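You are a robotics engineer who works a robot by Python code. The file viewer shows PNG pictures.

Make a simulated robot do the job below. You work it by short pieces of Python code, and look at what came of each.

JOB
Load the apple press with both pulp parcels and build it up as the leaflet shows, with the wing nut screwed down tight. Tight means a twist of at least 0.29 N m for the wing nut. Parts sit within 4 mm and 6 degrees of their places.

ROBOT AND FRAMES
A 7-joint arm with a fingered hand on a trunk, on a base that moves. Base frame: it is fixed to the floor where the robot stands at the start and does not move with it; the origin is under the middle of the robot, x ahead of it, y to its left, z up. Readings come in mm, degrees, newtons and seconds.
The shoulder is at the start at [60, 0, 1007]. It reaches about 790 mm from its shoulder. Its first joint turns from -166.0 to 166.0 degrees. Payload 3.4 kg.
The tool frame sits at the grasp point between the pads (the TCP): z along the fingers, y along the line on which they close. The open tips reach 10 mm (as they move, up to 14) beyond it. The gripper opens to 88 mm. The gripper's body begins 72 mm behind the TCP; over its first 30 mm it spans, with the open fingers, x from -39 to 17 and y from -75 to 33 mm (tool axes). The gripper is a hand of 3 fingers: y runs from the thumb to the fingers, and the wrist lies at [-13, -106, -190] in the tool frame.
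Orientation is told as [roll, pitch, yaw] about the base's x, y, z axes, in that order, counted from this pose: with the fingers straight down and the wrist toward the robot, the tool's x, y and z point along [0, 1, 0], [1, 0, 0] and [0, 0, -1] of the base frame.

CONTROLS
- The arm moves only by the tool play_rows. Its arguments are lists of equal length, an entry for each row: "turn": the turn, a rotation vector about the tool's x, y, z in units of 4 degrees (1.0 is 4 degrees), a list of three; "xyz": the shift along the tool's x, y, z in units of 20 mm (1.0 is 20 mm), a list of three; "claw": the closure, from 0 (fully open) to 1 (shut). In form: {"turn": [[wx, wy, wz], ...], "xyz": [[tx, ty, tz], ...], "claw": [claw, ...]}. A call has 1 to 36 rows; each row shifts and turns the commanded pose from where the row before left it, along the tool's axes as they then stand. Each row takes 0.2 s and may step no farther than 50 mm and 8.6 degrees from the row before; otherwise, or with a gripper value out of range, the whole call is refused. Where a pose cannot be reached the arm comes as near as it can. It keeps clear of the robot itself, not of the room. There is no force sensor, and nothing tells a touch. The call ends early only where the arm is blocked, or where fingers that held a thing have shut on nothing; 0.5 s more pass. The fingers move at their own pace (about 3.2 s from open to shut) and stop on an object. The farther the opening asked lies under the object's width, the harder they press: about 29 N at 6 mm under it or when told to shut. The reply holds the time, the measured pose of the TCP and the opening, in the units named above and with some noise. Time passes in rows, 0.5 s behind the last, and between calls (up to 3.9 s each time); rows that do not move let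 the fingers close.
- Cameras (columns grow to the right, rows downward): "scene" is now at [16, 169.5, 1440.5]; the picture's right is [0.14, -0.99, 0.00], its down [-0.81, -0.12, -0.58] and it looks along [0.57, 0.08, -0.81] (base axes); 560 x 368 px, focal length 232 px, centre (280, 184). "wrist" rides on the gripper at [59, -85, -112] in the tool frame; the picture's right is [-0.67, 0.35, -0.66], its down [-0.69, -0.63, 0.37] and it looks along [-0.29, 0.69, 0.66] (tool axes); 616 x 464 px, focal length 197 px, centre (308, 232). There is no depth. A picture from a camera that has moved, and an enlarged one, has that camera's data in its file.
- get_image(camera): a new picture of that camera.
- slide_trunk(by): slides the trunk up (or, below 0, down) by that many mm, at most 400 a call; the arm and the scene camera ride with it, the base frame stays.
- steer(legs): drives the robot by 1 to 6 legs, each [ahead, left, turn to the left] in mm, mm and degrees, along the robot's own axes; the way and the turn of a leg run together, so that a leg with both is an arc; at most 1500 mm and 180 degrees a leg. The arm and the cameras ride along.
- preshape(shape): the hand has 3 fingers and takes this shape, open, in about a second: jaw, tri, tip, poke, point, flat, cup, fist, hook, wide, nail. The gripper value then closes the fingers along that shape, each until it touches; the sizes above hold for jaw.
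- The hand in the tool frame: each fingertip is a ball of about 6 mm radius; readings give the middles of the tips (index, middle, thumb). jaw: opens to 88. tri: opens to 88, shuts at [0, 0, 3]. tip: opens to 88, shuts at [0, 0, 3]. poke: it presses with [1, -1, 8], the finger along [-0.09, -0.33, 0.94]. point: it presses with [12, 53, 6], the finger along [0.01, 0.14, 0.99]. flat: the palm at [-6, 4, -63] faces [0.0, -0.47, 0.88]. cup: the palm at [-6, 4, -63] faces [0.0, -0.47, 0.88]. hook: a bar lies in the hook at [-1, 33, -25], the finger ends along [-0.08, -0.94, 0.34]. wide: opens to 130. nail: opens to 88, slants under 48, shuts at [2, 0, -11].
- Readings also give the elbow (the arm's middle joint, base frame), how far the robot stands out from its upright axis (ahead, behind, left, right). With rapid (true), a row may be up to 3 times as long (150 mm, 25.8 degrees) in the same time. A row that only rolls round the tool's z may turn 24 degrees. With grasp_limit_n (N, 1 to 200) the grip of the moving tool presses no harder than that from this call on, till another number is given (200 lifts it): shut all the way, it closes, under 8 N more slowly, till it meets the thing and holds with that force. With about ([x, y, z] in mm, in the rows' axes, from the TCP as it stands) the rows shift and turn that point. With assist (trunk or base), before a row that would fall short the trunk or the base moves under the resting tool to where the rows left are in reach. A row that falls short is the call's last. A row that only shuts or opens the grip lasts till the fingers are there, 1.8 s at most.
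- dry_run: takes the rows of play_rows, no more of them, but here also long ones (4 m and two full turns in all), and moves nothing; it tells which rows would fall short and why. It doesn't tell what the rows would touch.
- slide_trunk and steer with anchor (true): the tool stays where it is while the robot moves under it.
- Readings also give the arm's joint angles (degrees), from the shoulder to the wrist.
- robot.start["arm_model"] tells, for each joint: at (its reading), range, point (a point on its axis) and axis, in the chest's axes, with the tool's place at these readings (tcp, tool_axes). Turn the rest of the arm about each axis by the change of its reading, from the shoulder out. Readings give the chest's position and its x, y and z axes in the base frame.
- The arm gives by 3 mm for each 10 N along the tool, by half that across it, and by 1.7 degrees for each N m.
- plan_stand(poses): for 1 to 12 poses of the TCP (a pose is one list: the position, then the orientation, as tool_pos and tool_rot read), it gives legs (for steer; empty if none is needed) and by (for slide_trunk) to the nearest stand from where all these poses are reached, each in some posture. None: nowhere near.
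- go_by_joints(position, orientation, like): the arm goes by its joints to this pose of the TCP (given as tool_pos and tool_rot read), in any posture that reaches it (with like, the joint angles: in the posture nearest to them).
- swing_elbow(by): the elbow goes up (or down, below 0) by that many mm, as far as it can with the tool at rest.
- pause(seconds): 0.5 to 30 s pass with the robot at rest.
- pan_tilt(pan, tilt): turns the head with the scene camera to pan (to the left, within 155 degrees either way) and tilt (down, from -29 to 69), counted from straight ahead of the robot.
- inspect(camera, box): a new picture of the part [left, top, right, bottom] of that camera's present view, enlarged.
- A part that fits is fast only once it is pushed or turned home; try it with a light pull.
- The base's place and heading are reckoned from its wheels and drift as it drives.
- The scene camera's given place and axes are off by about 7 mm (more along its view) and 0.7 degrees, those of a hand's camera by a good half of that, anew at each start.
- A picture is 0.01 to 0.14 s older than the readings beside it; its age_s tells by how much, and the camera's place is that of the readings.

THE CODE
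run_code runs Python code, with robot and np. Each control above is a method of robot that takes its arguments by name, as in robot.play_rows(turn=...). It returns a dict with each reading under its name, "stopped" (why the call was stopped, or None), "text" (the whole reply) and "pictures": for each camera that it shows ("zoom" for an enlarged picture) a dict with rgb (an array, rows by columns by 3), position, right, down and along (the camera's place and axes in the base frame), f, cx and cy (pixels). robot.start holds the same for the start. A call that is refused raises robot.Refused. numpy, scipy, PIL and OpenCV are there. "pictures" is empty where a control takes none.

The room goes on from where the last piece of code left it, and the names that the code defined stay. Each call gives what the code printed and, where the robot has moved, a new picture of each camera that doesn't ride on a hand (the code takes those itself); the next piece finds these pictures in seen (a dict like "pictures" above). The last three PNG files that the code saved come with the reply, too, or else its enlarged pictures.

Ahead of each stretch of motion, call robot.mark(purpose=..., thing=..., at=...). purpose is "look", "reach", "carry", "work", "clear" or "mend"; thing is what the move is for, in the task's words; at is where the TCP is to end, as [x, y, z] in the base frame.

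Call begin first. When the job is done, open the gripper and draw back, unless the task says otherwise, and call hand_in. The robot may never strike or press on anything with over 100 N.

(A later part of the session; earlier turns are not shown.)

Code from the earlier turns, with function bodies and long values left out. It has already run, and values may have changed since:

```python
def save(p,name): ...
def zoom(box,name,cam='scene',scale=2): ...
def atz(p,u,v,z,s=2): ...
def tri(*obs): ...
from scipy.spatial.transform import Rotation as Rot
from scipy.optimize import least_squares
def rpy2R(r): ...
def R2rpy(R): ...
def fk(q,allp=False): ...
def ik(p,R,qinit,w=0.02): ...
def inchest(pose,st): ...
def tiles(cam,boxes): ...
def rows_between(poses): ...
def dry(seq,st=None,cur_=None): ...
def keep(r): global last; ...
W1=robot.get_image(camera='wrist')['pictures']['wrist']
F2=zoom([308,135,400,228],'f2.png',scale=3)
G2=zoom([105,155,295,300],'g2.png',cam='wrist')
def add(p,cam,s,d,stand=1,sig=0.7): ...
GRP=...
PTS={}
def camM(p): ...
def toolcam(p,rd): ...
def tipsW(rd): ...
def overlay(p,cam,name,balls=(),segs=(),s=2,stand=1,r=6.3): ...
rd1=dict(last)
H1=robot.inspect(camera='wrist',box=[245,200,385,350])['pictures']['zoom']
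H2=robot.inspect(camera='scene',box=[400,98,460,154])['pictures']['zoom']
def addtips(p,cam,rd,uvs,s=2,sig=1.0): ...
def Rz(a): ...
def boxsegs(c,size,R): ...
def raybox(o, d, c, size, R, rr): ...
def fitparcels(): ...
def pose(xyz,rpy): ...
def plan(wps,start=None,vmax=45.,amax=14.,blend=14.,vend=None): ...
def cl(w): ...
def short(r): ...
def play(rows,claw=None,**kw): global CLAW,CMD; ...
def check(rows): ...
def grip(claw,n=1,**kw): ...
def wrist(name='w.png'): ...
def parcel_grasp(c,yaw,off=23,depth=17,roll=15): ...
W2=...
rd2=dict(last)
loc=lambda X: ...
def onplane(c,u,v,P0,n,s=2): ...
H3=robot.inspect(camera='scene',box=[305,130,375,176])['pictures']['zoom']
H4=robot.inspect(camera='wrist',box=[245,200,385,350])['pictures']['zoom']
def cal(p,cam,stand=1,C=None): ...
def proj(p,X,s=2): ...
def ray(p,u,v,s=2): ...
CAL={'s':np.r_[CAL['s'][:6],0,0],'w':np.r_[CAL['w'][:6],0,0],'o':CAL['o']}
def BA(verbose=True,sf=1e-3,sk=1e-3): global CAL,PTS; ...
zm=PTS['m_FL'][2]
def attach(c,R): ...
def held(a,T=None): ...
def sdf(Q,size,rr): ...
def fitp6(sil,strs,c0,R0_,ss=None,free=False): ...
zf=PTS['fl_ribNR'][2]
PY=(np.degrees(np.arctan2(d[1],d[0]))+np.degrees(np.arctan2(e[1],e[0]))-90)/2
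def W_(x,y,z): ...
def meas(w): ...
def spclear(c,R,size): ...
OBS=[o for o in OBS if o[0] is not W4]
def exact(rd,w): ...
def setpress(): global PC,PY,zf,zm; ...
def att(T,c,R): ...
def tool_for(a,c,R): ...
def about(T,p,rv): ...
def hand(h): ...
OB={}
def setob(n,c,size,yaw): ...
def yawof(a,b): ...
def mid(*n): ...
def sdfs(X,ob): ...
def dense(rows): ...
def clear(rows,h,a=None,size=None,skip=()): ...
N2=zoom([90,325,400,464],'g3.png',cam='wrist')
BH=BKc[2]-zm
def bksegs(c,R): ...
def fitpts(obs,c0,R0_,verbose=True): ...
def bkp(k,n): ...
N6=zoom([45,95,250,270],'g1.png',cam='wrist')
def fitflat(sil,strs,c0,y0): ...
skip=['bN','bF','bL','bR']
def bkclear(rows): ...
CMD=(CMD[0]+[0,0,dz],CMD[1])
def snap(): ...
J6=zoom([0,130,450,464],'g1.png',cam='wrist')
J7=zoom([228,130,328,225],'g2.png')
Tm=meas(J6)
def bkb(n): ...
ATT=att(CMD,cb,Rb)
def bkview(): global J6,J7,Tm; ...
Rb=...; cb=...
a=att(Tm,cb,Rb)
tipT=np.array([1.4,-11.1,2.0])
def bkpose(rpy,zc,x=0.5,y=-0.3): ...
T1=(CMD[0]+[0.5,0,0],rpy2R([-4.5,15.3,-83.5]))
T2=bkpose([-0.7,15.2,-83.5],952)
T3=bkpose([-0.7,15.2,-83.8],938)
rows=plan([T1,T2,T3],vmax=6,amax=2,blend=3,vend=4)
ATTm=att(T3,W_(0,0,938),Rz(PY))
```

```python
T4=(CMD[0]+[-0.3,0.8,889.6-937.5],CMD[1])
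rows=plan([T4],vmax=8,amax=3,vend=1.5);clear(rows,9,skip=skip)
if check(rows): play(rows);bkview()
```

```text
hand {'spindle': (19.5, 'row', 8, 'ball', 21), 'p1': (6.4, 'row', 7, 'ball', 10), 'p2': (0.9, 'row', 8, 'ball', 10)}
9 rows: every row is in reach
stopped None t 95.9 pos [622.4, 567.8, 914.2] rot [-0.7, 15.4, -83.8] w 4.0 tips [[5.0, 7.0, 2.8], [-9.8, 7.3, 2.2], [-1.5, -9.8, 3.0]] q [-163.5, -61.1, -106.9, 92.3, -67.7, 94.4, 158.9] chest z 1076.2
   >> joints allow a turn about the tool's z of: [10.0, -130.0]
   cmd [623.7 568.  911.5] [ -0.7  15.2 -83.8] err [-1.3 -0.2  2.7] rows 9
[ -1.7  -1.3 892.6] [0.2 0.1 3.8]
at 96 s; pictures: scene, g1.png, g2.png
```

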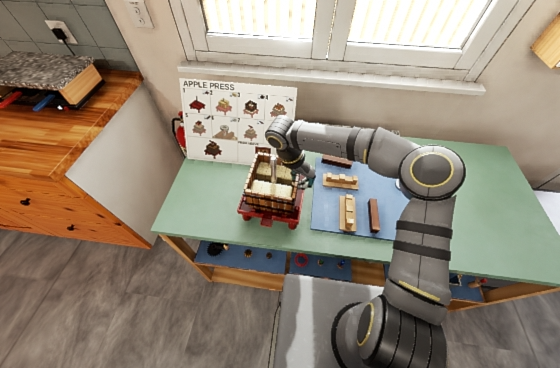

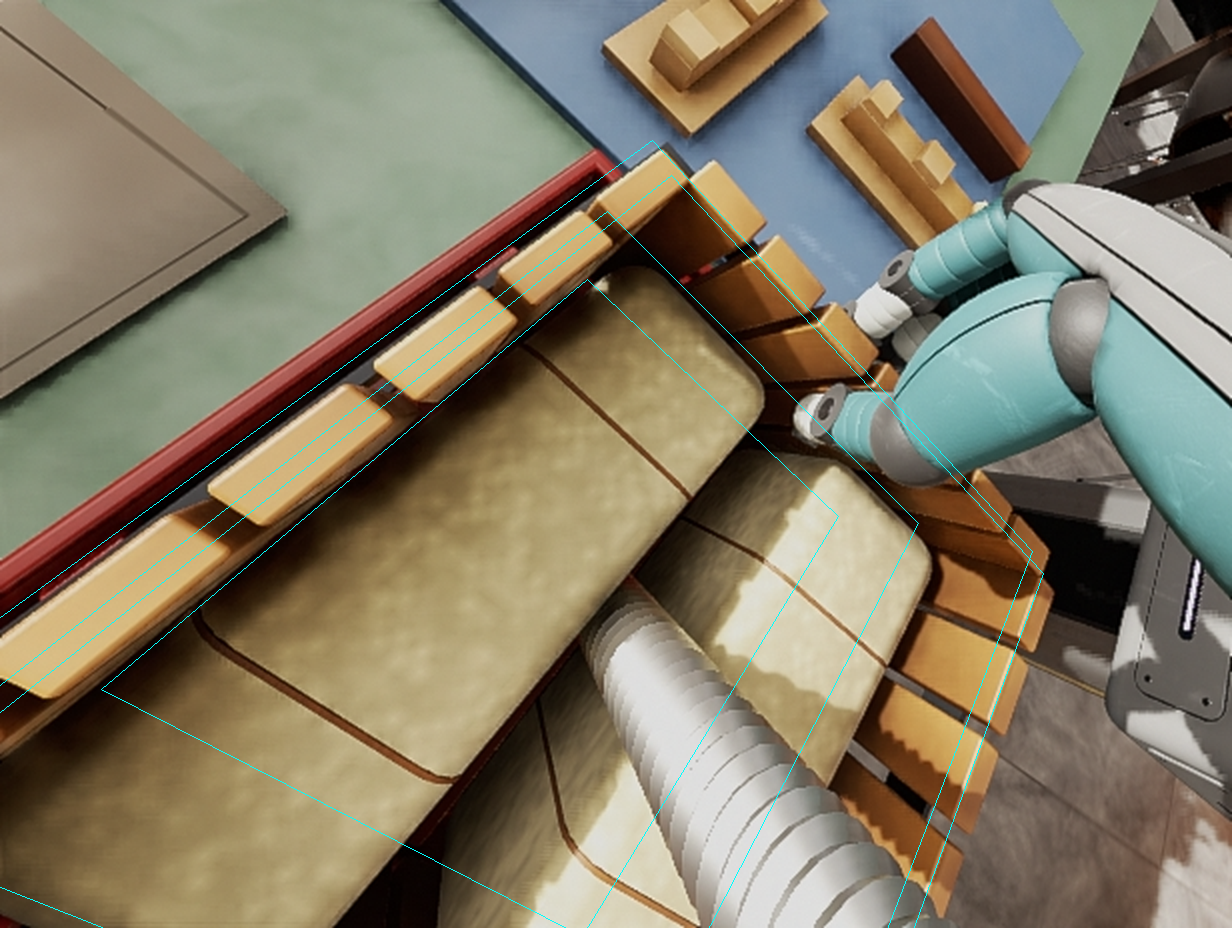

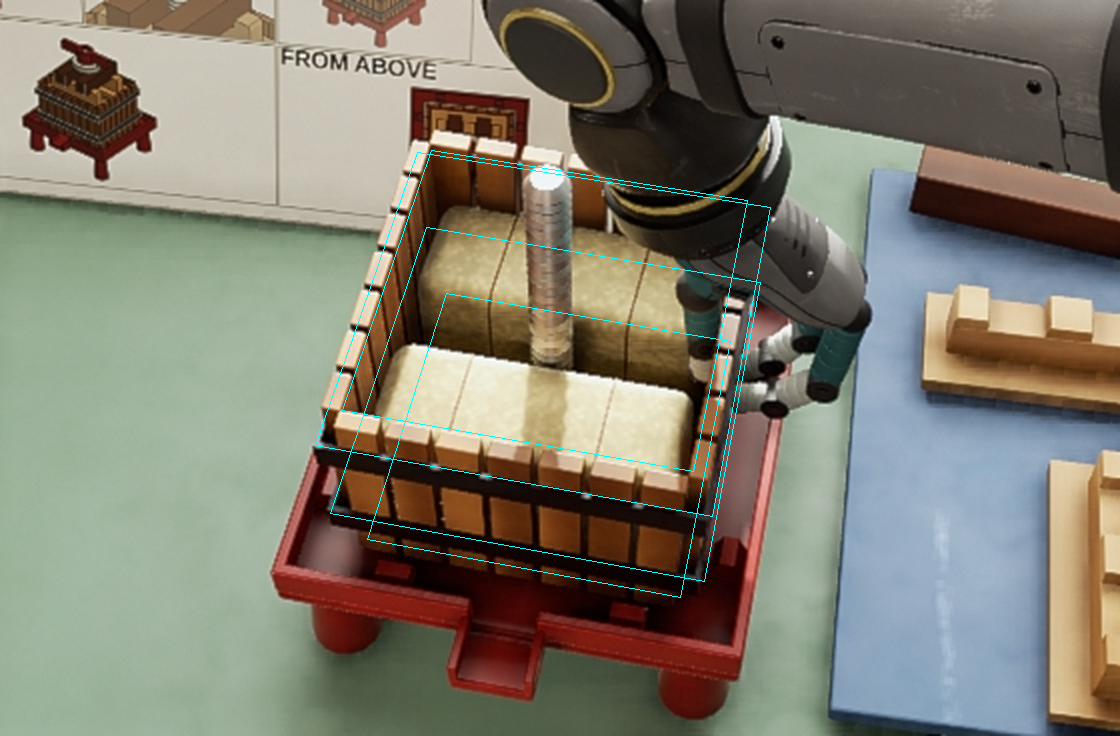

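```python
cb,Rb=fitpts([(J6,'w',2,[(bkp('h','FR'),(668,142)),(bkp('t','FR'),(689,179)),(bkp('t','NR'),(1042,577))]),
 (J7,'s',2,[(bkp('t','FL'),(432,143)),(bkp('t','NL'),(340,411)),(bkp('t','NR'),(689,476)),(bkp('h','NL'),(313,447)),(bkp('h','NR'),(707,519)),(bkp('g','NL'),(328,510)),(bkp('g','NR'),(699,578))])],*held(ATTm,Tm))
print(loc(cb),PY,(tipsW(exact(last,J6))-cb)@Rb,[loc(cb+Rb@bkb(n)) for n in('NL','NR','FL','FR')]);print(Tm[0],R2rpy(Tm[1]),BH,zf,zm)
K2=zoom([238,180,310,228],'g2.png',scale=2.5)
```

```text
c [617.7 641.5 894.8] rpy [ 0.9 -2.   3.2] res [1.4 0.8 1.2 0.5 0.2 0.7 0.5 1.1 0.3 1.6]
[ -1.5  -0.6 894.8] 3.7826663370658706 [[  6.1 -81.5  15.4]
 [ -8.6 -82.7  16.7]
 [ -1.  -65.5  19.8]] [array([-67.4,  69.1, 843.3]), array([-68.6, -67.5, 841.2]), array([ 69.2,  67.8, 848. ]), array([ 67.9, -68.8, 845.9])]
[622.4 565.7 913.8] [ -0.8  15.4 -83.9] 100.3364171657413 840.0450673377178 790.2819550481271
at 96 s; pictures: g2.png
```

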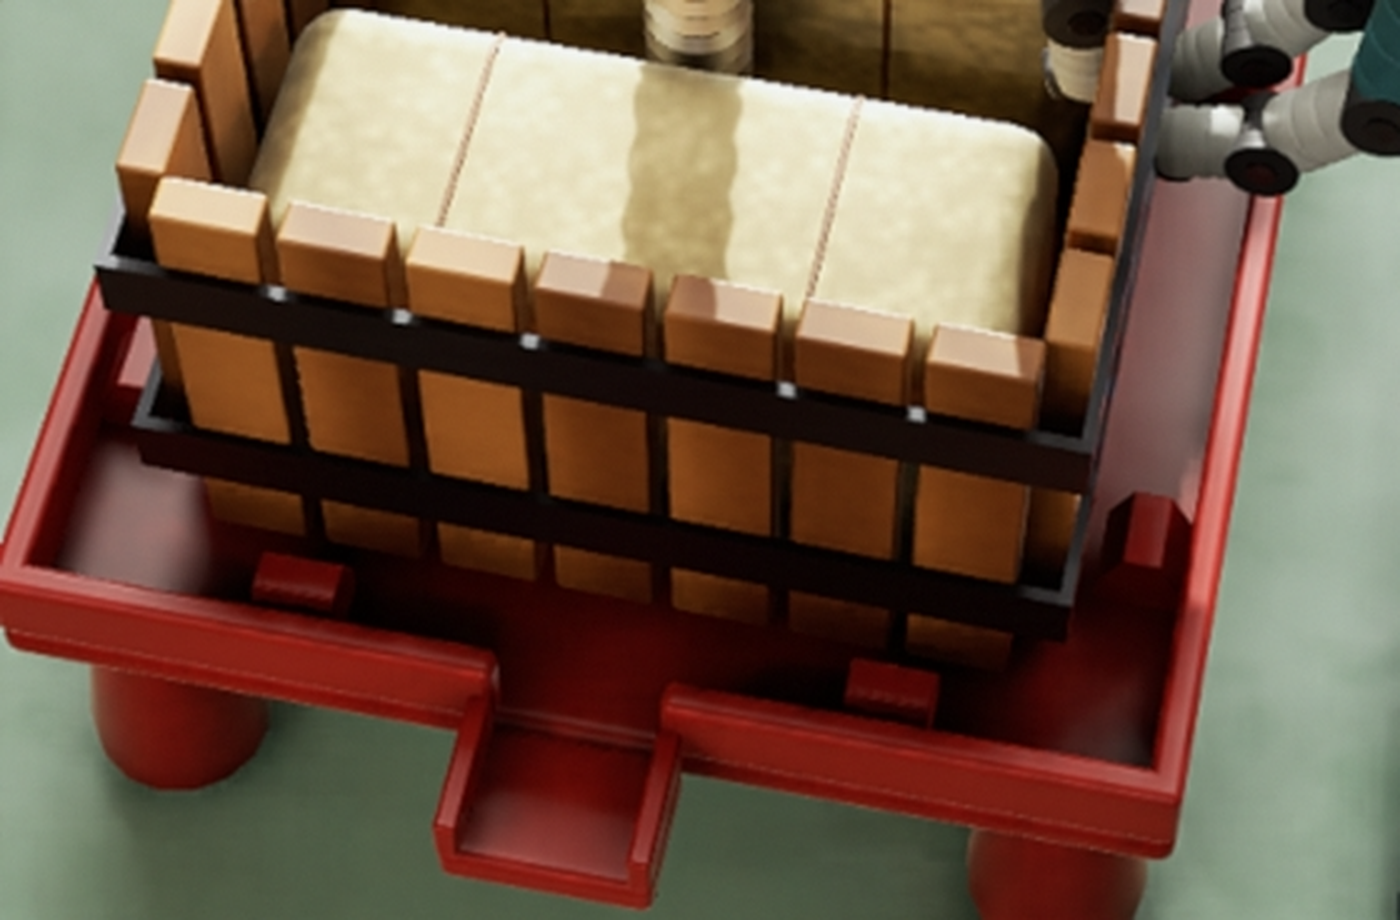

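```python
T5=(CMD[0]+[2.0,0.8,-2.2],rpy2R([-2.9,15.0,-83.6]))
rows=plan([T5],vmax=4,amax=3)
if check(rows): 
    play(rows);J6=zoom([0,130,450,464],'g1.png',cam='wrist');J7=zoom([225,135,325,232],'g2.png');Tm=meas(J6);print(Tm[0],R2rpy(Tm[1]))
```

```text
4 rows: every row is in reach
stopped None t 97.3 pos [625.6, 569.0, 910.1] rot [-2.7, 15.1, -83.8] w 4.2 tips [[5.0, 7.0, 2.8], [-9.8, 7.3, 2.2], [-1.5, -9.8, 3.0]] q [-163.7, -66.9, -103.0, 89.2, -71.8, 99.7, 158.0] chest z 1075.6
   >> joints allow a turn about the tool's z of: [0.0, -130.0]
   cmd [625.7 568.8 909.3] [ -2.9  15.  -83.6] err [-0.1  0.2  0.8] rows 4
[624.9 570.  910.6] [ -2.8  15.1 -83.9]
at 97 s; pictures: scene, g1.png, g2.png
```

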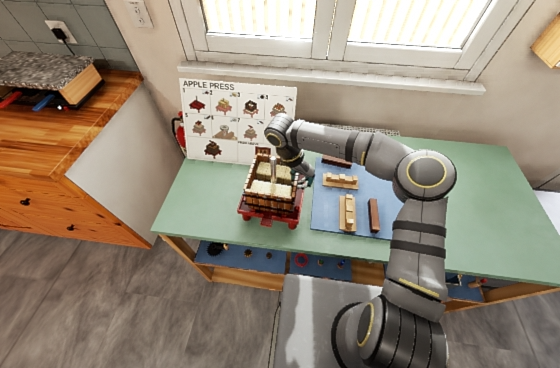

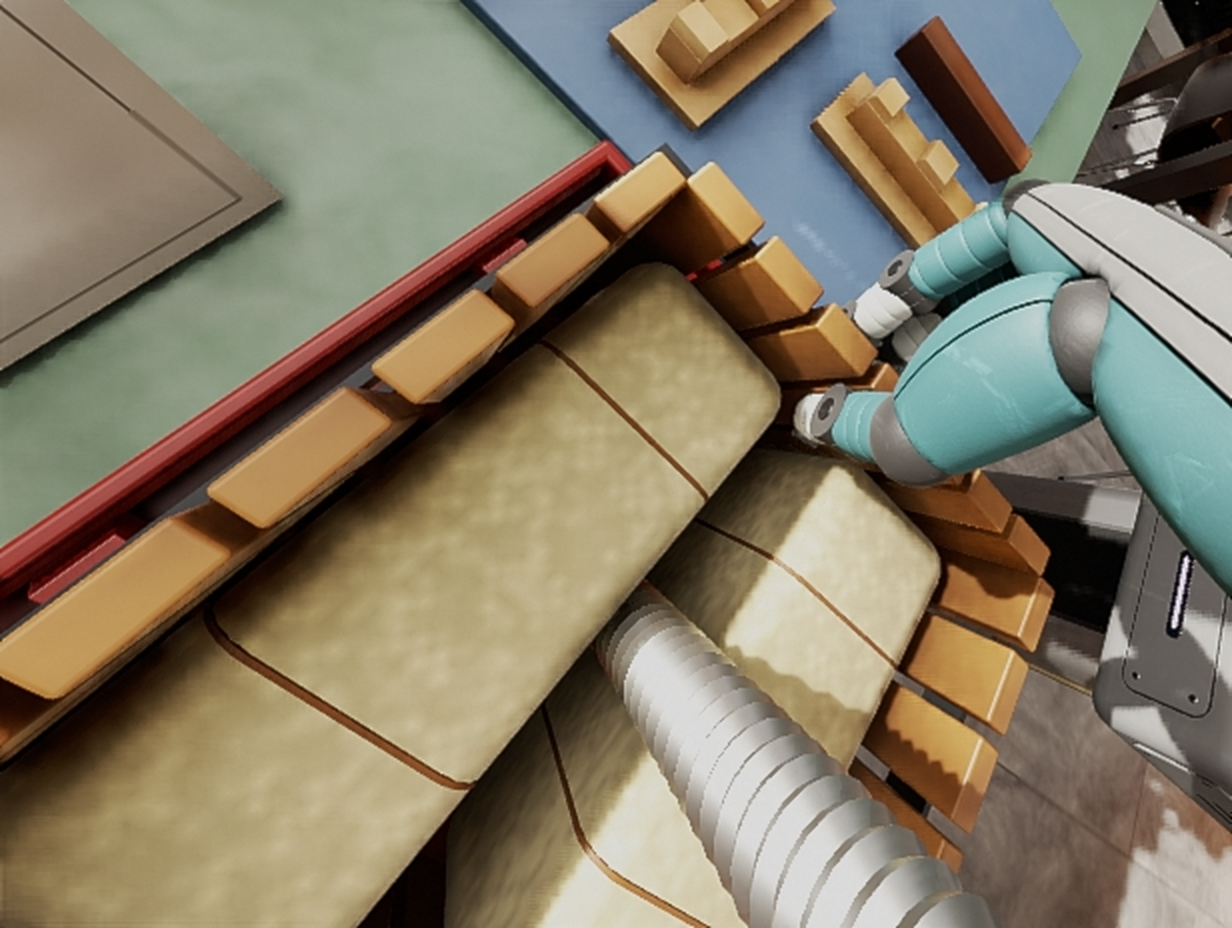

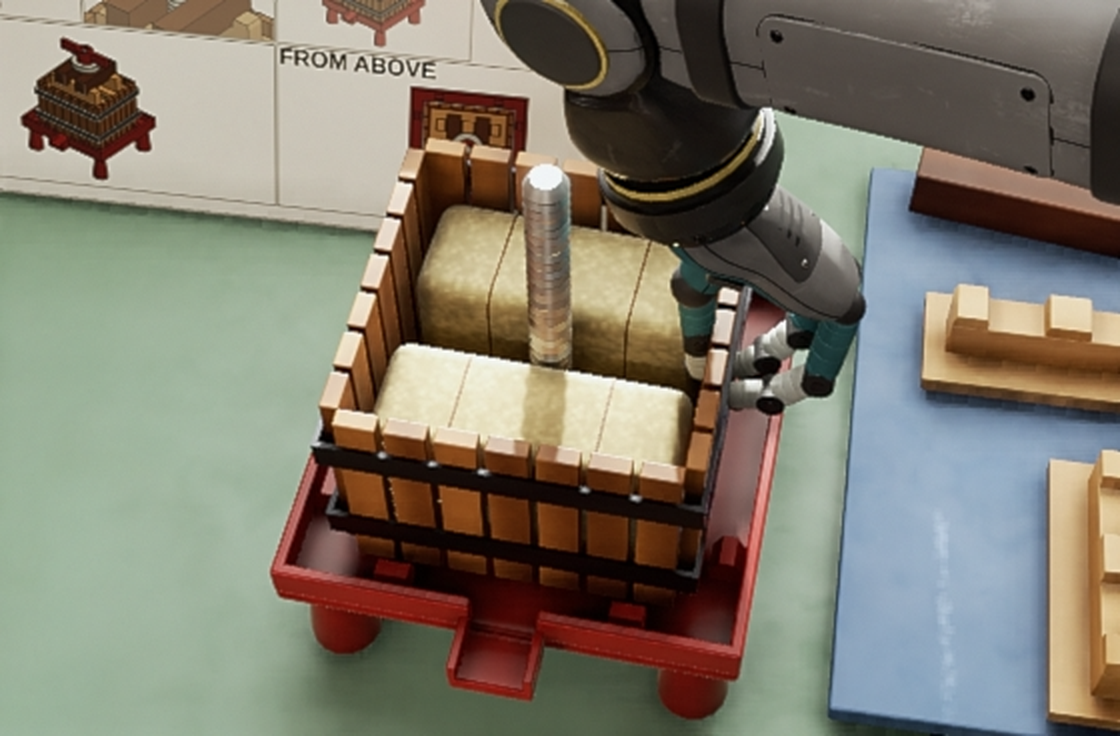

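```python
cb,Rb=fitpts([(J6,'w',2,[(bkp('h','FR'),(667,143)),(bkp('t','FR'),(688,180)),(bkp('t','NR'),(1041,577))]),
 (J7,'s',2,[(bkp('t','FL'),(425,151)),(bkp('t','NL'),(338,408)),(bkp('t','NR'),(686,469)),(bkp('h','NL'),(311,445)),(bkp('h','NR'),(705,511)),(bkp('g','NL'),(326,509)),(bkp('g','NR'),(697,573))])],cb,Rb)
print(loc(cb),[loc(cb+Rb@bkb(n)) for n in('NL','NR','FL','FR')])
B2c=mid('b2p_FL','b2p_NR');B2t=mid('b2t_mFL','b2t_mFR','b2t_mNL','b2t_mNR');B2y=np.mean([yawof('b2p_FR','b2p_FL'),yawof('b2t_rFR','b2t_lFL'),yawof('b2t_rNR','b2t_lNL')])-90
B1c=mid('b1p_FL','b1p_NR','b1p_FR','b1p_NL');B1t=mid('b1t_mFL','b1t_mFR','b1t_mNL','b1t_mNR');B1y=np.mean([yawof('b1p_NL','b1p_FL'),yawof('b1p_NR','b1p_FR')])
print(B2c,B2t,B2y,B1c,B1t,B1y)
print({k:Rz(B2y).T@(PTS[k]-B2c) for k in PTS if k[:2]=='b2'});print({k:Rz(B1y).T@(PTS[k]-B1c) for k in PTS if k[:3]=='b1p'})
X,e=tri((cal(N2,'w'),614,765),(cal(G2,'w'),590,523));print('notch',Rz(B2y).T@(X-B2c),e)
X,e=tri((cal(F2,'s'),790*2/3,390*2/3),(cal(G2,'w'),439,502));print('notch',Rz(B2y).T@(X-B2c),e)
X,e=tri((cal(F2,'s'),925*2/3,457*2/3),(cal(G2,'w'),565,647));print('ridge foot',Rz(B2y).T@(X-B2c),e)
```

```text
c [618.9 644.1 889.5] rpy [0.1 0.5 3.8] res [1.7 1.6 1.1 0.1 1.  0.6 1.  1.  1.5 2.4]
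[ -0.1   1.9 889.5] [array([-68.9,  70.3, 840.1]), array([-68.8, -66.3, 839.8]), array([ 67.7,  70.3, 838.9]), array([ 67.8, -66.3, 838.6])]
[755.1 424.3 802.6] [755.1 424.3 833. ] 6.635017377434011 [629.7 385.9 802.7] [629.7 386.1 833. ] 6.609432684956424
{'b2p_FL': array([27., 65.,  0.]), 'b2p_NR': array([-27., -65.,  -0.]), 'b2t_rFR': array([  9.8, -53.9,  30.3]), 'b2t_rNR': array([ -9.7, -53.9,  30.2]), 'b2t_mFL': array([ 9.8,  9.6, 30.4]), 'b2t_mFR': array([ 9.7, -9.7, 30.5]), 'b2t_mNR': array([-9.6, -9.5, 30.3]), 'b2t_mNL': array([-9.8,  9.5, 30.2]), 'b2t_lFL': array([10.1, 53.6, 30.3]), 'b2t_lFR': array([ 9.7, 39.7, 30.4]), 'b2t_lNR': array([-10.1,  39.5,  30.4]), 'b2t_lNL': array([-10. ,  53.5,  30.3]), 'b2p_FR': array([ 27. , -64.9,   0.1])}
{'b1p_FL': array([64.8, 26.9, -0. ]), 'b1p_FR': array([ 64.8, -26.9,   0. ]), 'b1p_NL': array([-65. ,  27.1,   0.1]), 'b1p_NR': array([-64.6, -27.1,  -0.1])}
notch [ 10.  -37.7  24. ] [0.7, 0.7]
notch [-10.  -10.9  24.1] [0.2, 0.2]
ridge foot [ -9.8 -54.9   1.7] [0.2, 0.2]
at 97 s; pictures: none, as the robot has not moved
```

```python
for n,dx,dy,sx,sy in(('bN',-73,0,10,155),('bF',73,0,10,155),('bL',0,73,155,10),('bR',0,-73,155,10)): setob(n,W_(dx,dy+1.5,889.7),[sx,sy,BH],PY)
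K1c=mid('k1_FL','k1_FR','k1_NL','k1_NR');K1y=np.mean([yawof('k1_NL','k1_FL'),yawof('k1_NR','k1_FR')]);K2c=mid('k2_FL','k2_FR','k2_NL','k2_NR');K2y=np.mean([yawof('k2_NR','k2_NL'),yawof('k2_FR','k2_FL')])-90
print(K1c,K1y,K2c,K2y)
setob('k1',K1c-[0,0,15],[118,24,30],K1y);setob('k2',K2c-[0,0,15],[24,118,30],K2y)
setob('r2',B2c+[0,0,15],[20,108,30],B2y);setob('pl2',B2c-[0,0,6],[54,130,12],B2y);setob('r1',B1c+[0,0,15],[108,20,30],B1y);setob('pl1',B1c-[0,0,6],[130,54,12],B1y)
def board_grasp(c,yaw,off=18,roll=15):
    R=rpy2R([roll,0,yaw]);return (c+[0,0,16.5]-off*rpy2R([0,0,yaw])[:,0],R)
g=board_grasp(B2c,B2y)
out=[(CMD[0]+[0,-2,52],CMD[1]),pose([670,490,975],[3,10,-60]),(g[0]+[-5,5,85],g[1]),(g[0]+[0,0,45],g[1]),g]
rows=plan(out,blend=10,amax=8,vend=5);clear(rows,19)
if check(rows):
    robot.mark(purpose='clear',thing='basket',at=out[0][0].tolist())
    grip(cl(25),1)
    robot.mark(purpose='reach',thing='first pressing board',at=g[0].tolist())
    play(rows,[cl(25)]*5+[cl(36)]*(len(rows)-5))
    W8=wrist();Tm=meas(W8);print(Tm[0],R2rpy(Tm[1]));overlay(W8,'w','w.png',segs=boxsegs(*OB['r2'])+boxsegs(*OB['pl2']))
    J7=robot.inspect(camera='scene',box=[225,135,325,232])['pictures']['zoom'];overlay(J7,'s','g2.png',segs=bksegs(W_(0,0,889.7),Rz(PY))[:2])
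```

```text
[639.7 301.5 820.6] 6.689914584982764 [843.7 450.6 820.6] -1.5339598140959652
hand {'spindle': (18.3, 'row', 0, 'ball', 21), 'mat': (15.8, 'row', 21, 'ball', 5), 'p1': (4.9, 'row', 0, 'ball', 10), 'p2': (2.1, 'row', 0, 'ball', 10), 'bR': (3.8, 'row', 2, 'ball', 10), 'r2': (2.0, 'row', 20, 'ball', 10), 'pl2': (4.6, 'row', 21, 'ball', 5)}
22 rows: every row is in reach
stopped None t 98.7 pos [627.6, 568.6, 909.3] rot [-2.7, 15.0, -83.8] w 25.4 tips [[5.0, 17.8, 3.5], [-9.2, 19.6, 3.4], [0.2, -18.9, 1.6]] q [-163.8, -67.0, -103.2, 89.2, -71.9, 99.6, 158.1] chest z 1076.4
   >> joints allow a turn about the tool's z of: [0.0, -130.0]
   cmd [625.7 568.8 909.3] [ -2.9  15.  -83.6] err [ 1.9 -0.2 -0. ] rows 1
stopped None t 104.4 pos [758.7, 406.6, 817.2] rot [14.9, -0.1, 6.5] w 34.6 tips [[4.3, 23.9, 3.4], [-8.2, 23.8, 3.1], [0.1, -23.6, 2.5]] q [-121.7, -70.7, -117.3, 105.3, -107.9, 25.3, 69.2] chest z 1077.1
   >> joints allow a turn about the tool's z of: [120.0, -10.0]
   cmd [757.1 406.4 819.1] [15.   0.   6.6] err [ 1.6  0.2 -1.9] rows 22
[757.  405.  817.8] [15.  -0.1  6.6]
at 104 s; pictures: scene, w.png, g2.png
```

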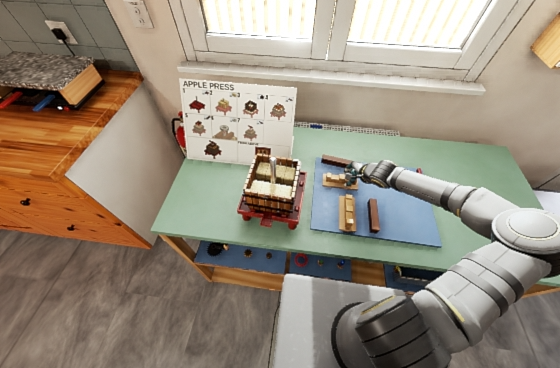

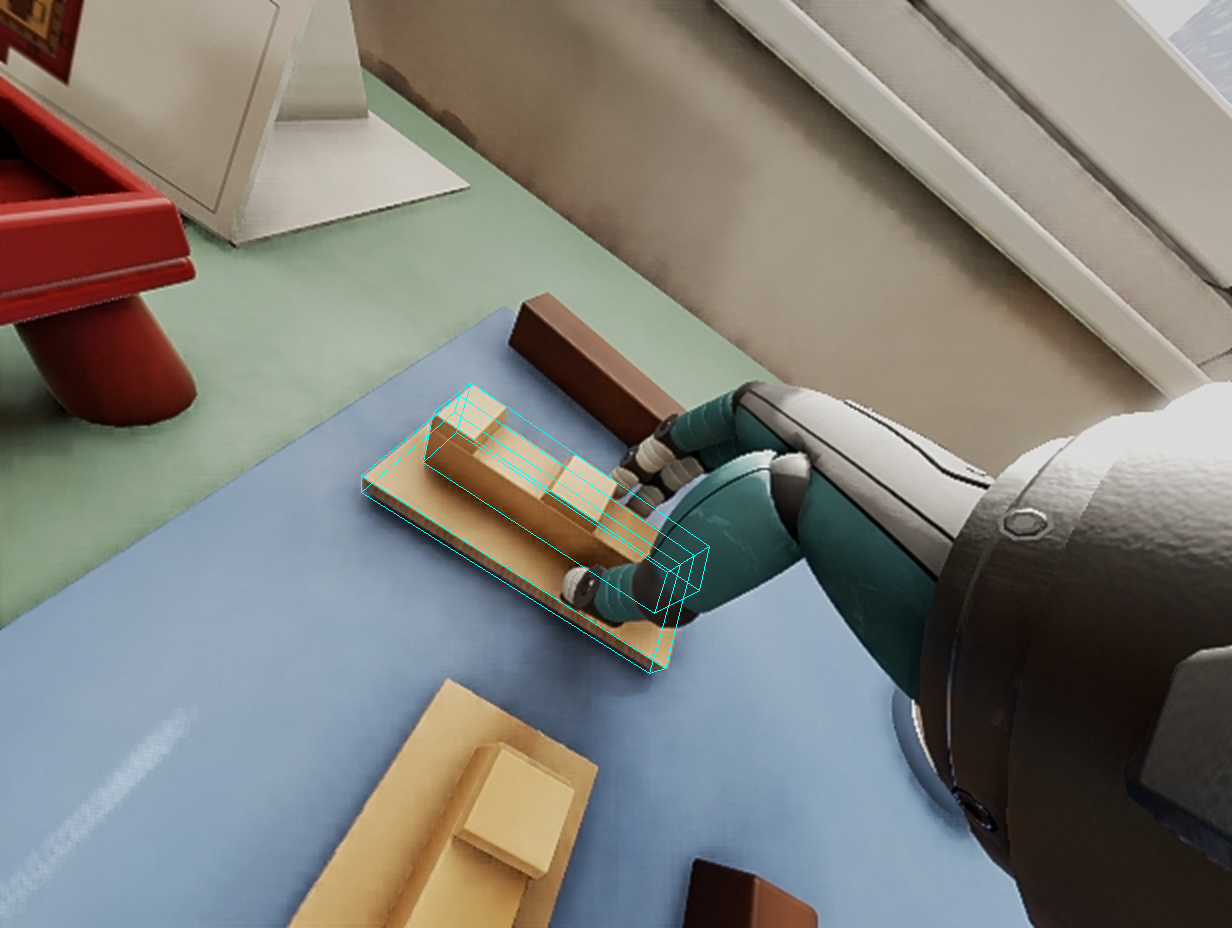

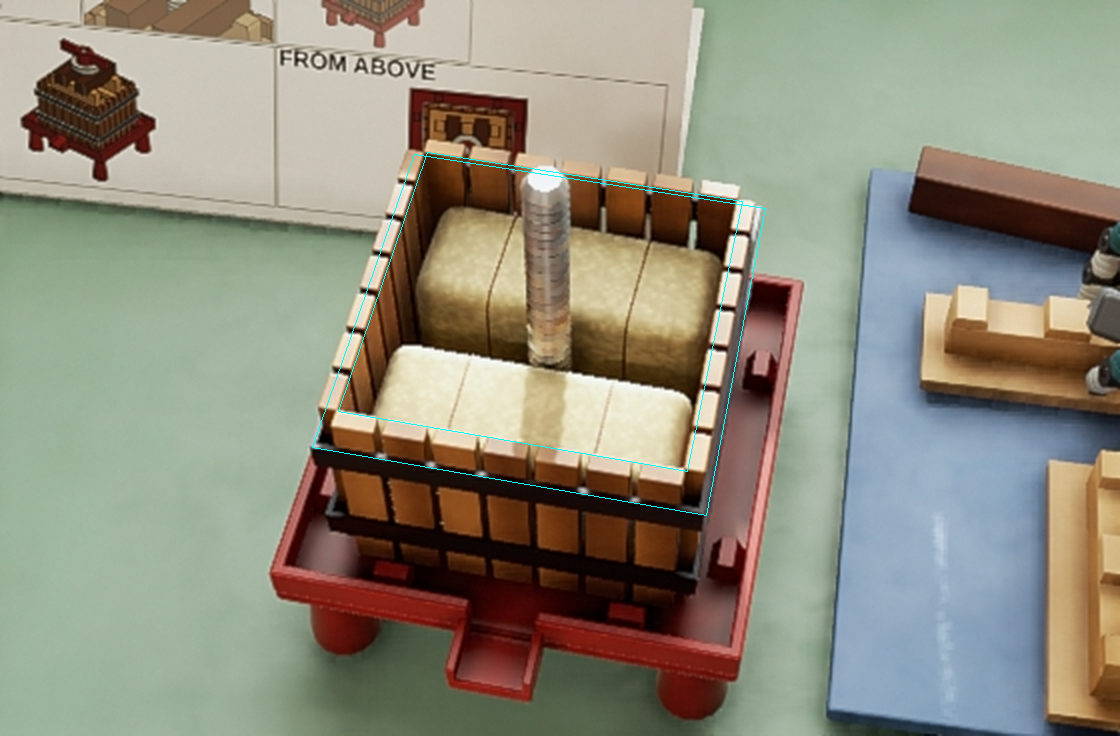

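```python
for n in('r2','pl2'): OB.pop(n)
ATTm=att(Tm,B2c-[0,0,6.2],Rz(B2y));BS=[54,130,12.4]
Rt=Rz(PY)
wp=[(CMD[0]+[0,0,60],CMD[1]),tool_for(ATTm,W_(90,-170,975),Rt),tool_for(ATTm,W_(58,-50,975),Rt),tool_for(ATTm,W_(44,0,960),Rt)]
rows=plan(wp,vmax=36,amax=5,blend=14,vend=5);clear(rows,15,ATTm,BS,skip=['mat'])
if check(rows+plan([tool_for(ATTm,W_(38.5,0,921),Rt)],start=rows[-1])):
    grip(1.0,3,grasp_limit_n=14)
    robot.mark(purpose='carry',thing='first pressing board',at=tool_for(ATTm,W_(38.5,0,921),Rt)[0].tolist())
    play(rows)
    J6=zoom([150,160,380,360],'g1.png',cam='wrist');J7=zoom([235,135,325,215],'g2.png');Tm=meas(J6);print(Tm[0],R2rpy(Tm[1]),loc(held(ATTm,Tm)[0]))
    def bpts(p,cam,c,R):
        L={'pNL':(-27,65,6.2),'pNR':(-27,-65,6.2),'pFL':(27,65,6.2),'pFR':(27,-65,6.2),'lFL':(10,53.7,36.5),'lNL':(-10,53.7,36.5),'lFR':(10,39.6,36.5),'mFL':(10,9.6,36.5),'mNL':(-10,9.6,36.5),'mFR':(10,-9.6,36.5),'mNR':(-10,-9.6,36.5)}
        print({k:tuple(np.round(proj(cal(p,cam),c+R@np.array(v))).astype(int).tolist()) for k,v in L.items()});return L
    BL=bpts(J6,'w',*held(ATTm,Tm));bpts(J7,'s',*held(ATTm,Tm));print(proj(cal(J6,'w'),PTS['sp_top']),proj(cal(J7,'s'),PTS['sp_top']))
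```

```text
hand {'spindle': (6.5, 'row', 16, 'ball', 11)}
load {'spindle': (8.6, 'row', 16), 'bF': (13.9, 'row', 16), 'bL': (14.6, 'row', 16), 'bR': (14.0, 'row', 16)}
21 rows: every row is in reach
stopped None t 106.2 pos [758.8, 406.3, 816.9] rot [14.9, -0.1, 6.5] w 15.2 tips [[5.8, 12.0, 3.9], [-10.4, 13.2, 2.0], [-0.1, -14.3, 1.6]] q [-121.7, -70.7, -117.4, 105.3, -107.9, 25.3, 69.2] chest z 1077.1
   >> joints allow a turn about the tool's z of: [120.0, -10.0]
   cmd [757.1 406.4 819.1] [15.   0.   6.6] err [ 1.7 -0.1 -2.2] rows 3
stopped None t 110.1 pos [665.0, 625.5, 981.1] rot [14.8, 0.3, 3.7] w 14.7 tips [[3.2, 12.7, 4.0], [-10.4, 13.2, 2.0], [-0.1, -14.3, 1.6]] q [-147.1, -43.1, -102.0, 110.8, -87.3, 46.2, 95.5] chest z 1076.1
   >> joints allow a turn about the tool's z of: [40.0, -140.0]
   cmd [664.  625.8 981.3] [15.  -0.1  3.7] err [ 1.  -0.3 -0.2] rows 17
[663.3 625.3 980. ] [14.9  0.3  3.8] [ 43.1  -0.5 958.6]
{'pNL': (225, 360), 'pNR': (931, 808), 'pFL': (451, 175), 'pFR': (998, 547), 'lFL': (481, 145), 'lNL': (395, 214), 'lFR': (559, 198), 'mFL': (718, 307), 'mNL': (661, 392), 'mFR': (817, 375), 'mNR': (770, 465)}
{'pNL': (321, 251), 'pNR': (709, 311), 'pFL': (361, 134), 'pFR': (734, 190), 'lFL': (375, 112), 'lNL': (360, 156), 'lFR': (417, 118), 'mFL': (507, 131), 'mNL': (494, 176), 'mFR': (564, 140), 'mNR': (552, 184)}
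[648.6 563.7] [497.7 216. ]
at 110 s; pictures: scene, g1.png, g2.png
```

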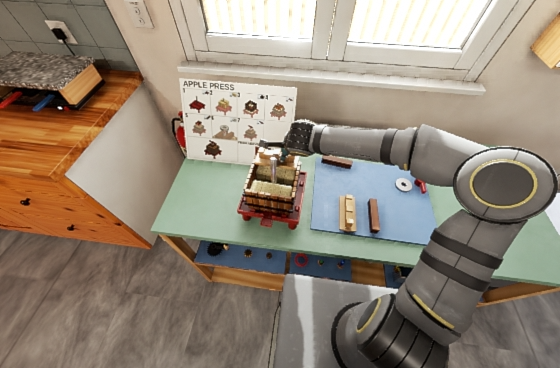

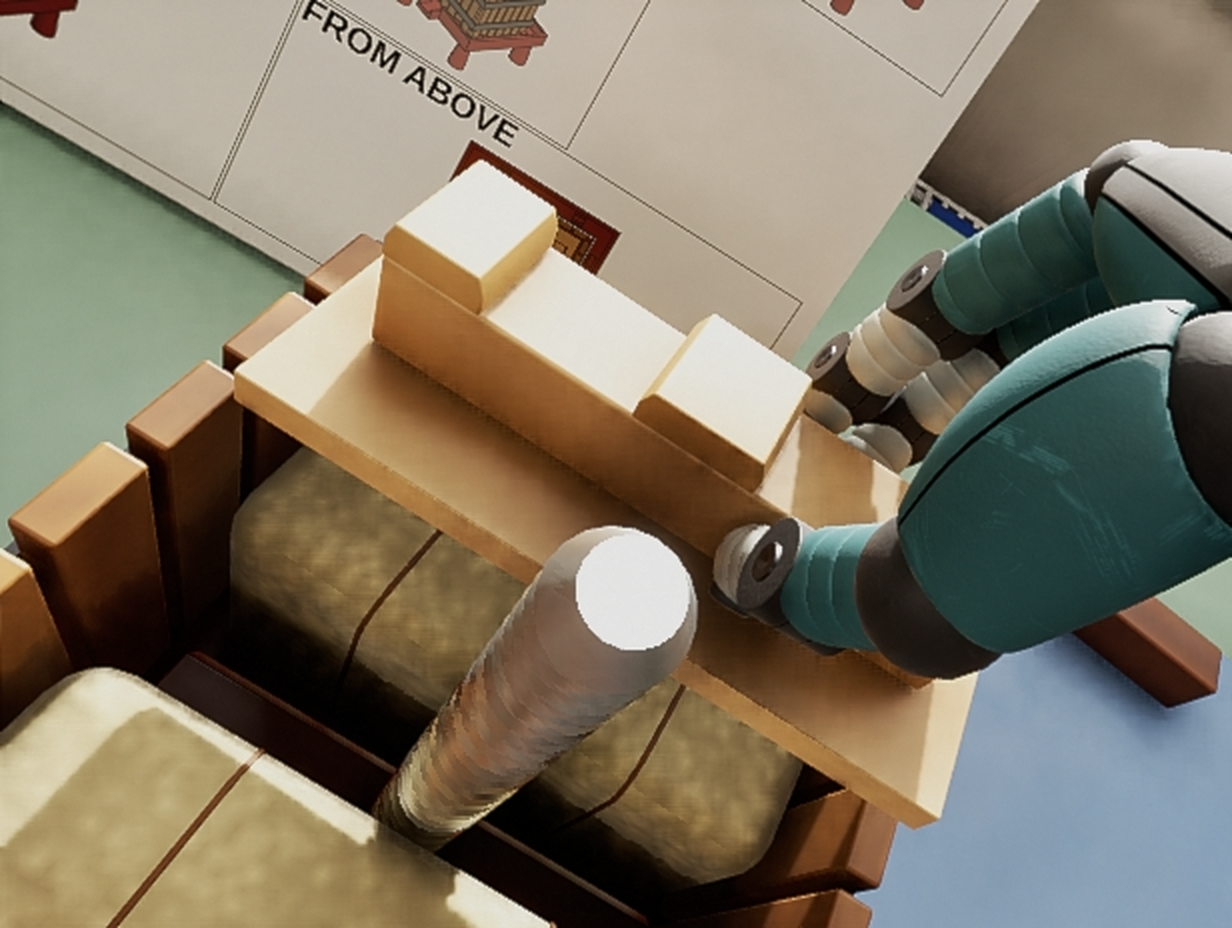

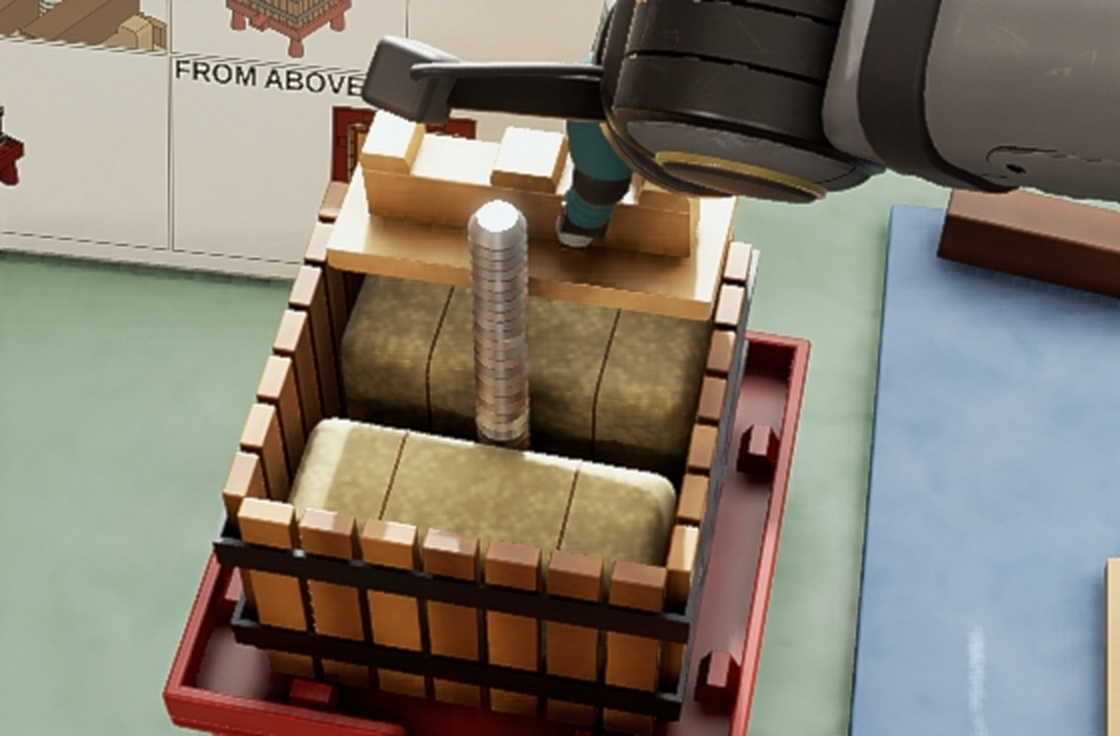

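```python
VOFF={}
def vkey(p): return tuple(np.round(p['position'],1))
_cal0=cal
def cal(p,cam,stand=1,C=None):
    q=_cal0(p,cam,stand,C)
    if cam=='w':
        v=(C or {}).get('v',VOFF).get(vkey(p))
        if v is not None: q['position']=q['position']+v
    return q
def BA(verbose=False):
    global CAL,PTS
    from collections import Counter
    cnt=Counter(o[3] for o in OBS);names=[n for n in cnt if cnt[n]>1];idx={n:i for i,n in enumerate(names)}
    ob=[o for o in OBS if o[3] in idx]
    X0=np.array([tri(*[(cal(o[0],o[1],o[2]),o[4]*2,o[5]*2) for o in ob if o[3]==n])[0] for n in names])
    pics={}
    for o in ob: pics.setdefault(id(o[0]),[]).append(o)
    pl=[(v[0][0],v[0][1],v[0][2],np.array([idx[o[3]] for o in v]),np.array([o[4:6] for o in v]),np.array([o[6] for o in v])) for v in pics.values()]
    vk=list(dict.fromkeys(vkey(p[0]) for p in pl if p[1]=='w'));nv=3*len(vk)
    gs={}
    for n in names:
        g=GRP.get(n.split('_')[0])
        if g: gs.setdefault(g,[]).append(idx[n])
    def un(x): return {'s':np.r_[x[:6],0,0],'w':np.r_[x[6:12],0,0],'o':x[12:15],'v':dict(zip(vk,x[15:15+nv].reshape(-1,3)))}
    def f(x):
        C=un(x);X=x[15+nv:].reshape(-1,3);res=[]
        for p,cam,stn,ii,uv,sg in pl: res.append(((proj(cal(p,cam,stn,C),X[ii],1)-uv)/sg[:,None]).ravel())
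        for ii in gs.values(): res.append((X[ii,2]-X[ii,2].mean())/0.3)
        res.append(x[:15]/np.array([5,5,9,.45,.45,.45,2.5,2.5,4,.25,.25,.25,6,6,.5]));res.append(x[15:15+nv]/0.8)
        for p,cam,w,rd,uvs in TIPOBS:
            T=tipsW(exact(rd,w))+C['v'].get(vkey(w),0)
            for Xt,uv in zip(T,uvs):
                if uv is not None: o,d=ray(cal(p,cam,1,C),*uv);res.append(np.cross(d,Xt-o)/0.8)
        return np.concatenate(res)
    s=least_squares(f,np.r_[CAL['s'][:6],CAL['w'][:6],CAL['o'],np.zeros(nv),X0.ravel()],loss='soft_l1',f_scale=2)
    C=un(s.x);VOFF.update(C.pop('v'));CAL=C;PTS=dict(zip(names,s.x[15+nv:].reshape(-1,3)))
    with np.printoptions(precision=2): print(CAL,'chi2',np.sum(s.fun**2).round(1),len(s.fun)-len(s.x))
    for k in vk: print('  ',np.array(k),VOFF[k])
    print({k:PTS[k] for k in ('m_FL','sp_top','fl_ribNR','b1p_NL','b1p_FL','nut','k1_NL','k2_NL')})
TIPOBS=[(H1,'w',W1,rd1,[(635,153),(691,217),(355,805)]),(H2,'s',W1,rd1,[(356,250),(431,257),(503,612)]),(H4,'w',W2,rd2,[(617,181),(681,243),(378,750)]),(H3,'s',W2,rd2,[(277,614),None,(764,638)])]
add(J6,'w',2,{'sp_top':(633,589),'k1_FR':(1219,653)},sig=1);OBS.pop()
add(J7,'s',2,{'sp_top':(498,216)})
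add(J6,'w',2,{'hb_pNL':(234,371),'hb_pNR':(941,818),'hb_lNL':(396,225),'hb_mNL':(655,393),'hb_mNR':(765,465),'hb_mFL':(716,313)},sig=1)
add(J7,'s',2,{'hb_pNL':(326,248),'hb_pNR':(712,303),'hb_lNL':(362,152),'hb_mNL':(495,170),'hb_mNR':(552,178),'hb_mFL':(508,126)})
add(N6,'w',2,{'nut':(586,343),'m_FR':(375,39)},sig=1)
add(W8,'w',2,{'b1p_FL':(448,678),'b1p_FR':(599,766),'m_FL':(504,306),'k2_FL':(548,292),'b1t_fFL':(504,749),'b1t_fFR':(574,787)},sig=.6)
BA();setpress()
cbd,Rbd=fitpts([(J6,'w',2,[(BL['pNL'],(234,371)),(BL['pNR'],(941,818)),(BL['lNL'],(396,225)),(BL['lFL'],(482,159)),(BL['mNL'],(655,393)),(BL['mNR'],(765,465)),(BL['mFL'],(716,313)),(BL['mFR'],(812,378))]),
 (J7,'s',2,[(BL['pNL'],(326,248)),(BL['pNR'],(712,303)),(BL['lNL'],(362,152)),(BL['mNL'],(495,170)),(BL['mNR'],(552,178))])],*held(ATTm,Tm));print(loc(cbd),PY)
```

```text
{'s': array([-11.7 ,  -6.23,  11.95,  -0.43,   0.47,   0.24,   0.  ,   0.  ]), 'w': array([-1.4 ,  1.26, -2.67,  0.23,  0.17, -0.01,  0.  ,  0.  ]), 'o': array([2.52, 2.2 , 0.24])} chi2 229.3 390
   [ 619.   342.1 1164.9] [-0.  -0.5  0.7]
   [ 412.7  -40.4 1165.4] [ 0.2 -0.2 -0.1]
   [ 650.   373.1 1033.9] [-0.4 -0.7 -0.5]
   [ 585.8  643.8 1095.4] [-1.  -0.2  0.1]
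   [811.3 385.9 973. ] [ 0.1  0.2 -0.4]
   [ 828.2  392.1 1043.9] [ 0.  -0.1  0.1]
   [622.9  12.7 966.5] [-1.   0.7 -1. ]
   [ 576.9  648.1 1103.6] [1.7 0.  0.7]
   [ 727.9  180.7 1047.2] [ 0.5 -0.2  0.2]
   [668.9 423.4 940.9] [-0.   0.6  0.1]
{'m_FL': array([860.6, 533.1, 790.7]), 'sp_top': array([ 618.4,  641.9, 1015.2]), 'fl_ribNR': array([613.7, 579.5, 840.3]), 'b1p_NL': array([561.9, 404.6, 803.2]), 'b1p_FL': array([690.8, 419.6, 803.2]), 'nut': array([833.3, 136. , 819.5]), 'k1_NL': array([580.5, 305.5, 821. ]), 'k2_NL': array([834., 509., 821.])}
[4.  3.7 4. ] [array([ 618.4,  641.9, 1015.2]), array([618.9, 641.5, 854.7]), array([618.3, 641.8, 857.7])] 840.2594322175457 790.6688717173877
c [663.6 642.9 958.8] rpy [-2.9  1.6  2.8] res [0.2 0.4 0.2 0.  0.2 0.2 0.2 0.5 0.4 0.1 0.1 0.5 0.2]
[ 45.1  -2.  958.8] 3.9356202416857555
at 110 s; pictures: none, as the robot has not moved
```

```python
setob('spindle',W_(0,0,930),[16,16,171],PY)
ATT=att(CMD,cbd,Rbd);ATTm=att(Tm,cbd,Rbd);Rt=Rz(PY)
ptop=914.3
rows=plan([tool_for(ATT,W_(38.5,0.3,953),Rt),tool_for(ATT,W_(38.5,0.3,ptop+6.2),Rt)],vmax=8,amax=3,blend=1.5,vend=2);clear(rows,14,ATTm,BS)
def bview():
    global J6,J7,Tm
    J6=robot.inspect(camera='wrist',box=[150,160,380,360])['pictures']['zoom'];J7=robot.inspect(camera='scene',box=[235,140,325,220])['pictures']['zoom'];Tm=meas(J6);c,R=held(ATTm,Tm)
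    print(loc(c),Rot.from_matrix(R).as_euler('xyz',degrees=True))
def bsegs(c,R): return [[c+R@np.array([a*27,b*65,6.2]) for a,b in((1,1),(1,-1),(-1,-1),(-1,1),(1,1))],[c+R@np.array([a*10,b*9.6,36.5]) for a,b in((1,1),(1,-1),(-1,-1),(-1,1),(1,1))],[c+R@np.array([a*10,46.6+b*7,36.5]) for a,b in((1,1),(1,-1),(-1,-1),(-1,1),(1,1))]]
if check(rows):
    play(rows);bview();sg=bsegs(W_(38.5,0,ptop+6.2),Rt);overlay(J6,'w','g1.png',segs=sg);overlay(J7,'s','g2.png',segs=sg)
```

```text
hand {'spindle': (5.3, 'row', 3, 'ball', 11), 'p1': (15.3, 'row', 8, 'ball', 5), 'bF': (0.9, 'row', 8, 'ball', 6)}
load {'spindle': (4.3, 'row', 4), 'p1': (0.5, 'row', 8), 'p2': (20.1, 'row', 8), 'bF': (2.2, 'row', 4), 'bL': (4.1, 'row', 4), 'bR': (1.8, 'row', 8)}
9 rows: every row is in reach
stopped None t 112.3 pos [658.5, 627.6, 941.7] rot [17.7, -1.6, 5.0] w 14.7 tips [[3.2, 12.7, 4.0], [-10.4, 13.2, 2.0], [-0.1, -14.3, 1.6]] q [-148.1, -44.8, -107.4, 116.8, -101.5, 40.1, 109.2] chest z 1076.2
   >> joints allow a turn about the tool's z of: [50.0, -40.0]
   cmd [657.1 626.5 942.1] [17.9 -1.7  4.8] err [ 1.4  1.1 -0.4] rows 9
[ 38.6   0.8 919.8] [-0.1 -0.1  3.8]
at 112 s; pictures: scene, g1.png, g2.png
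```

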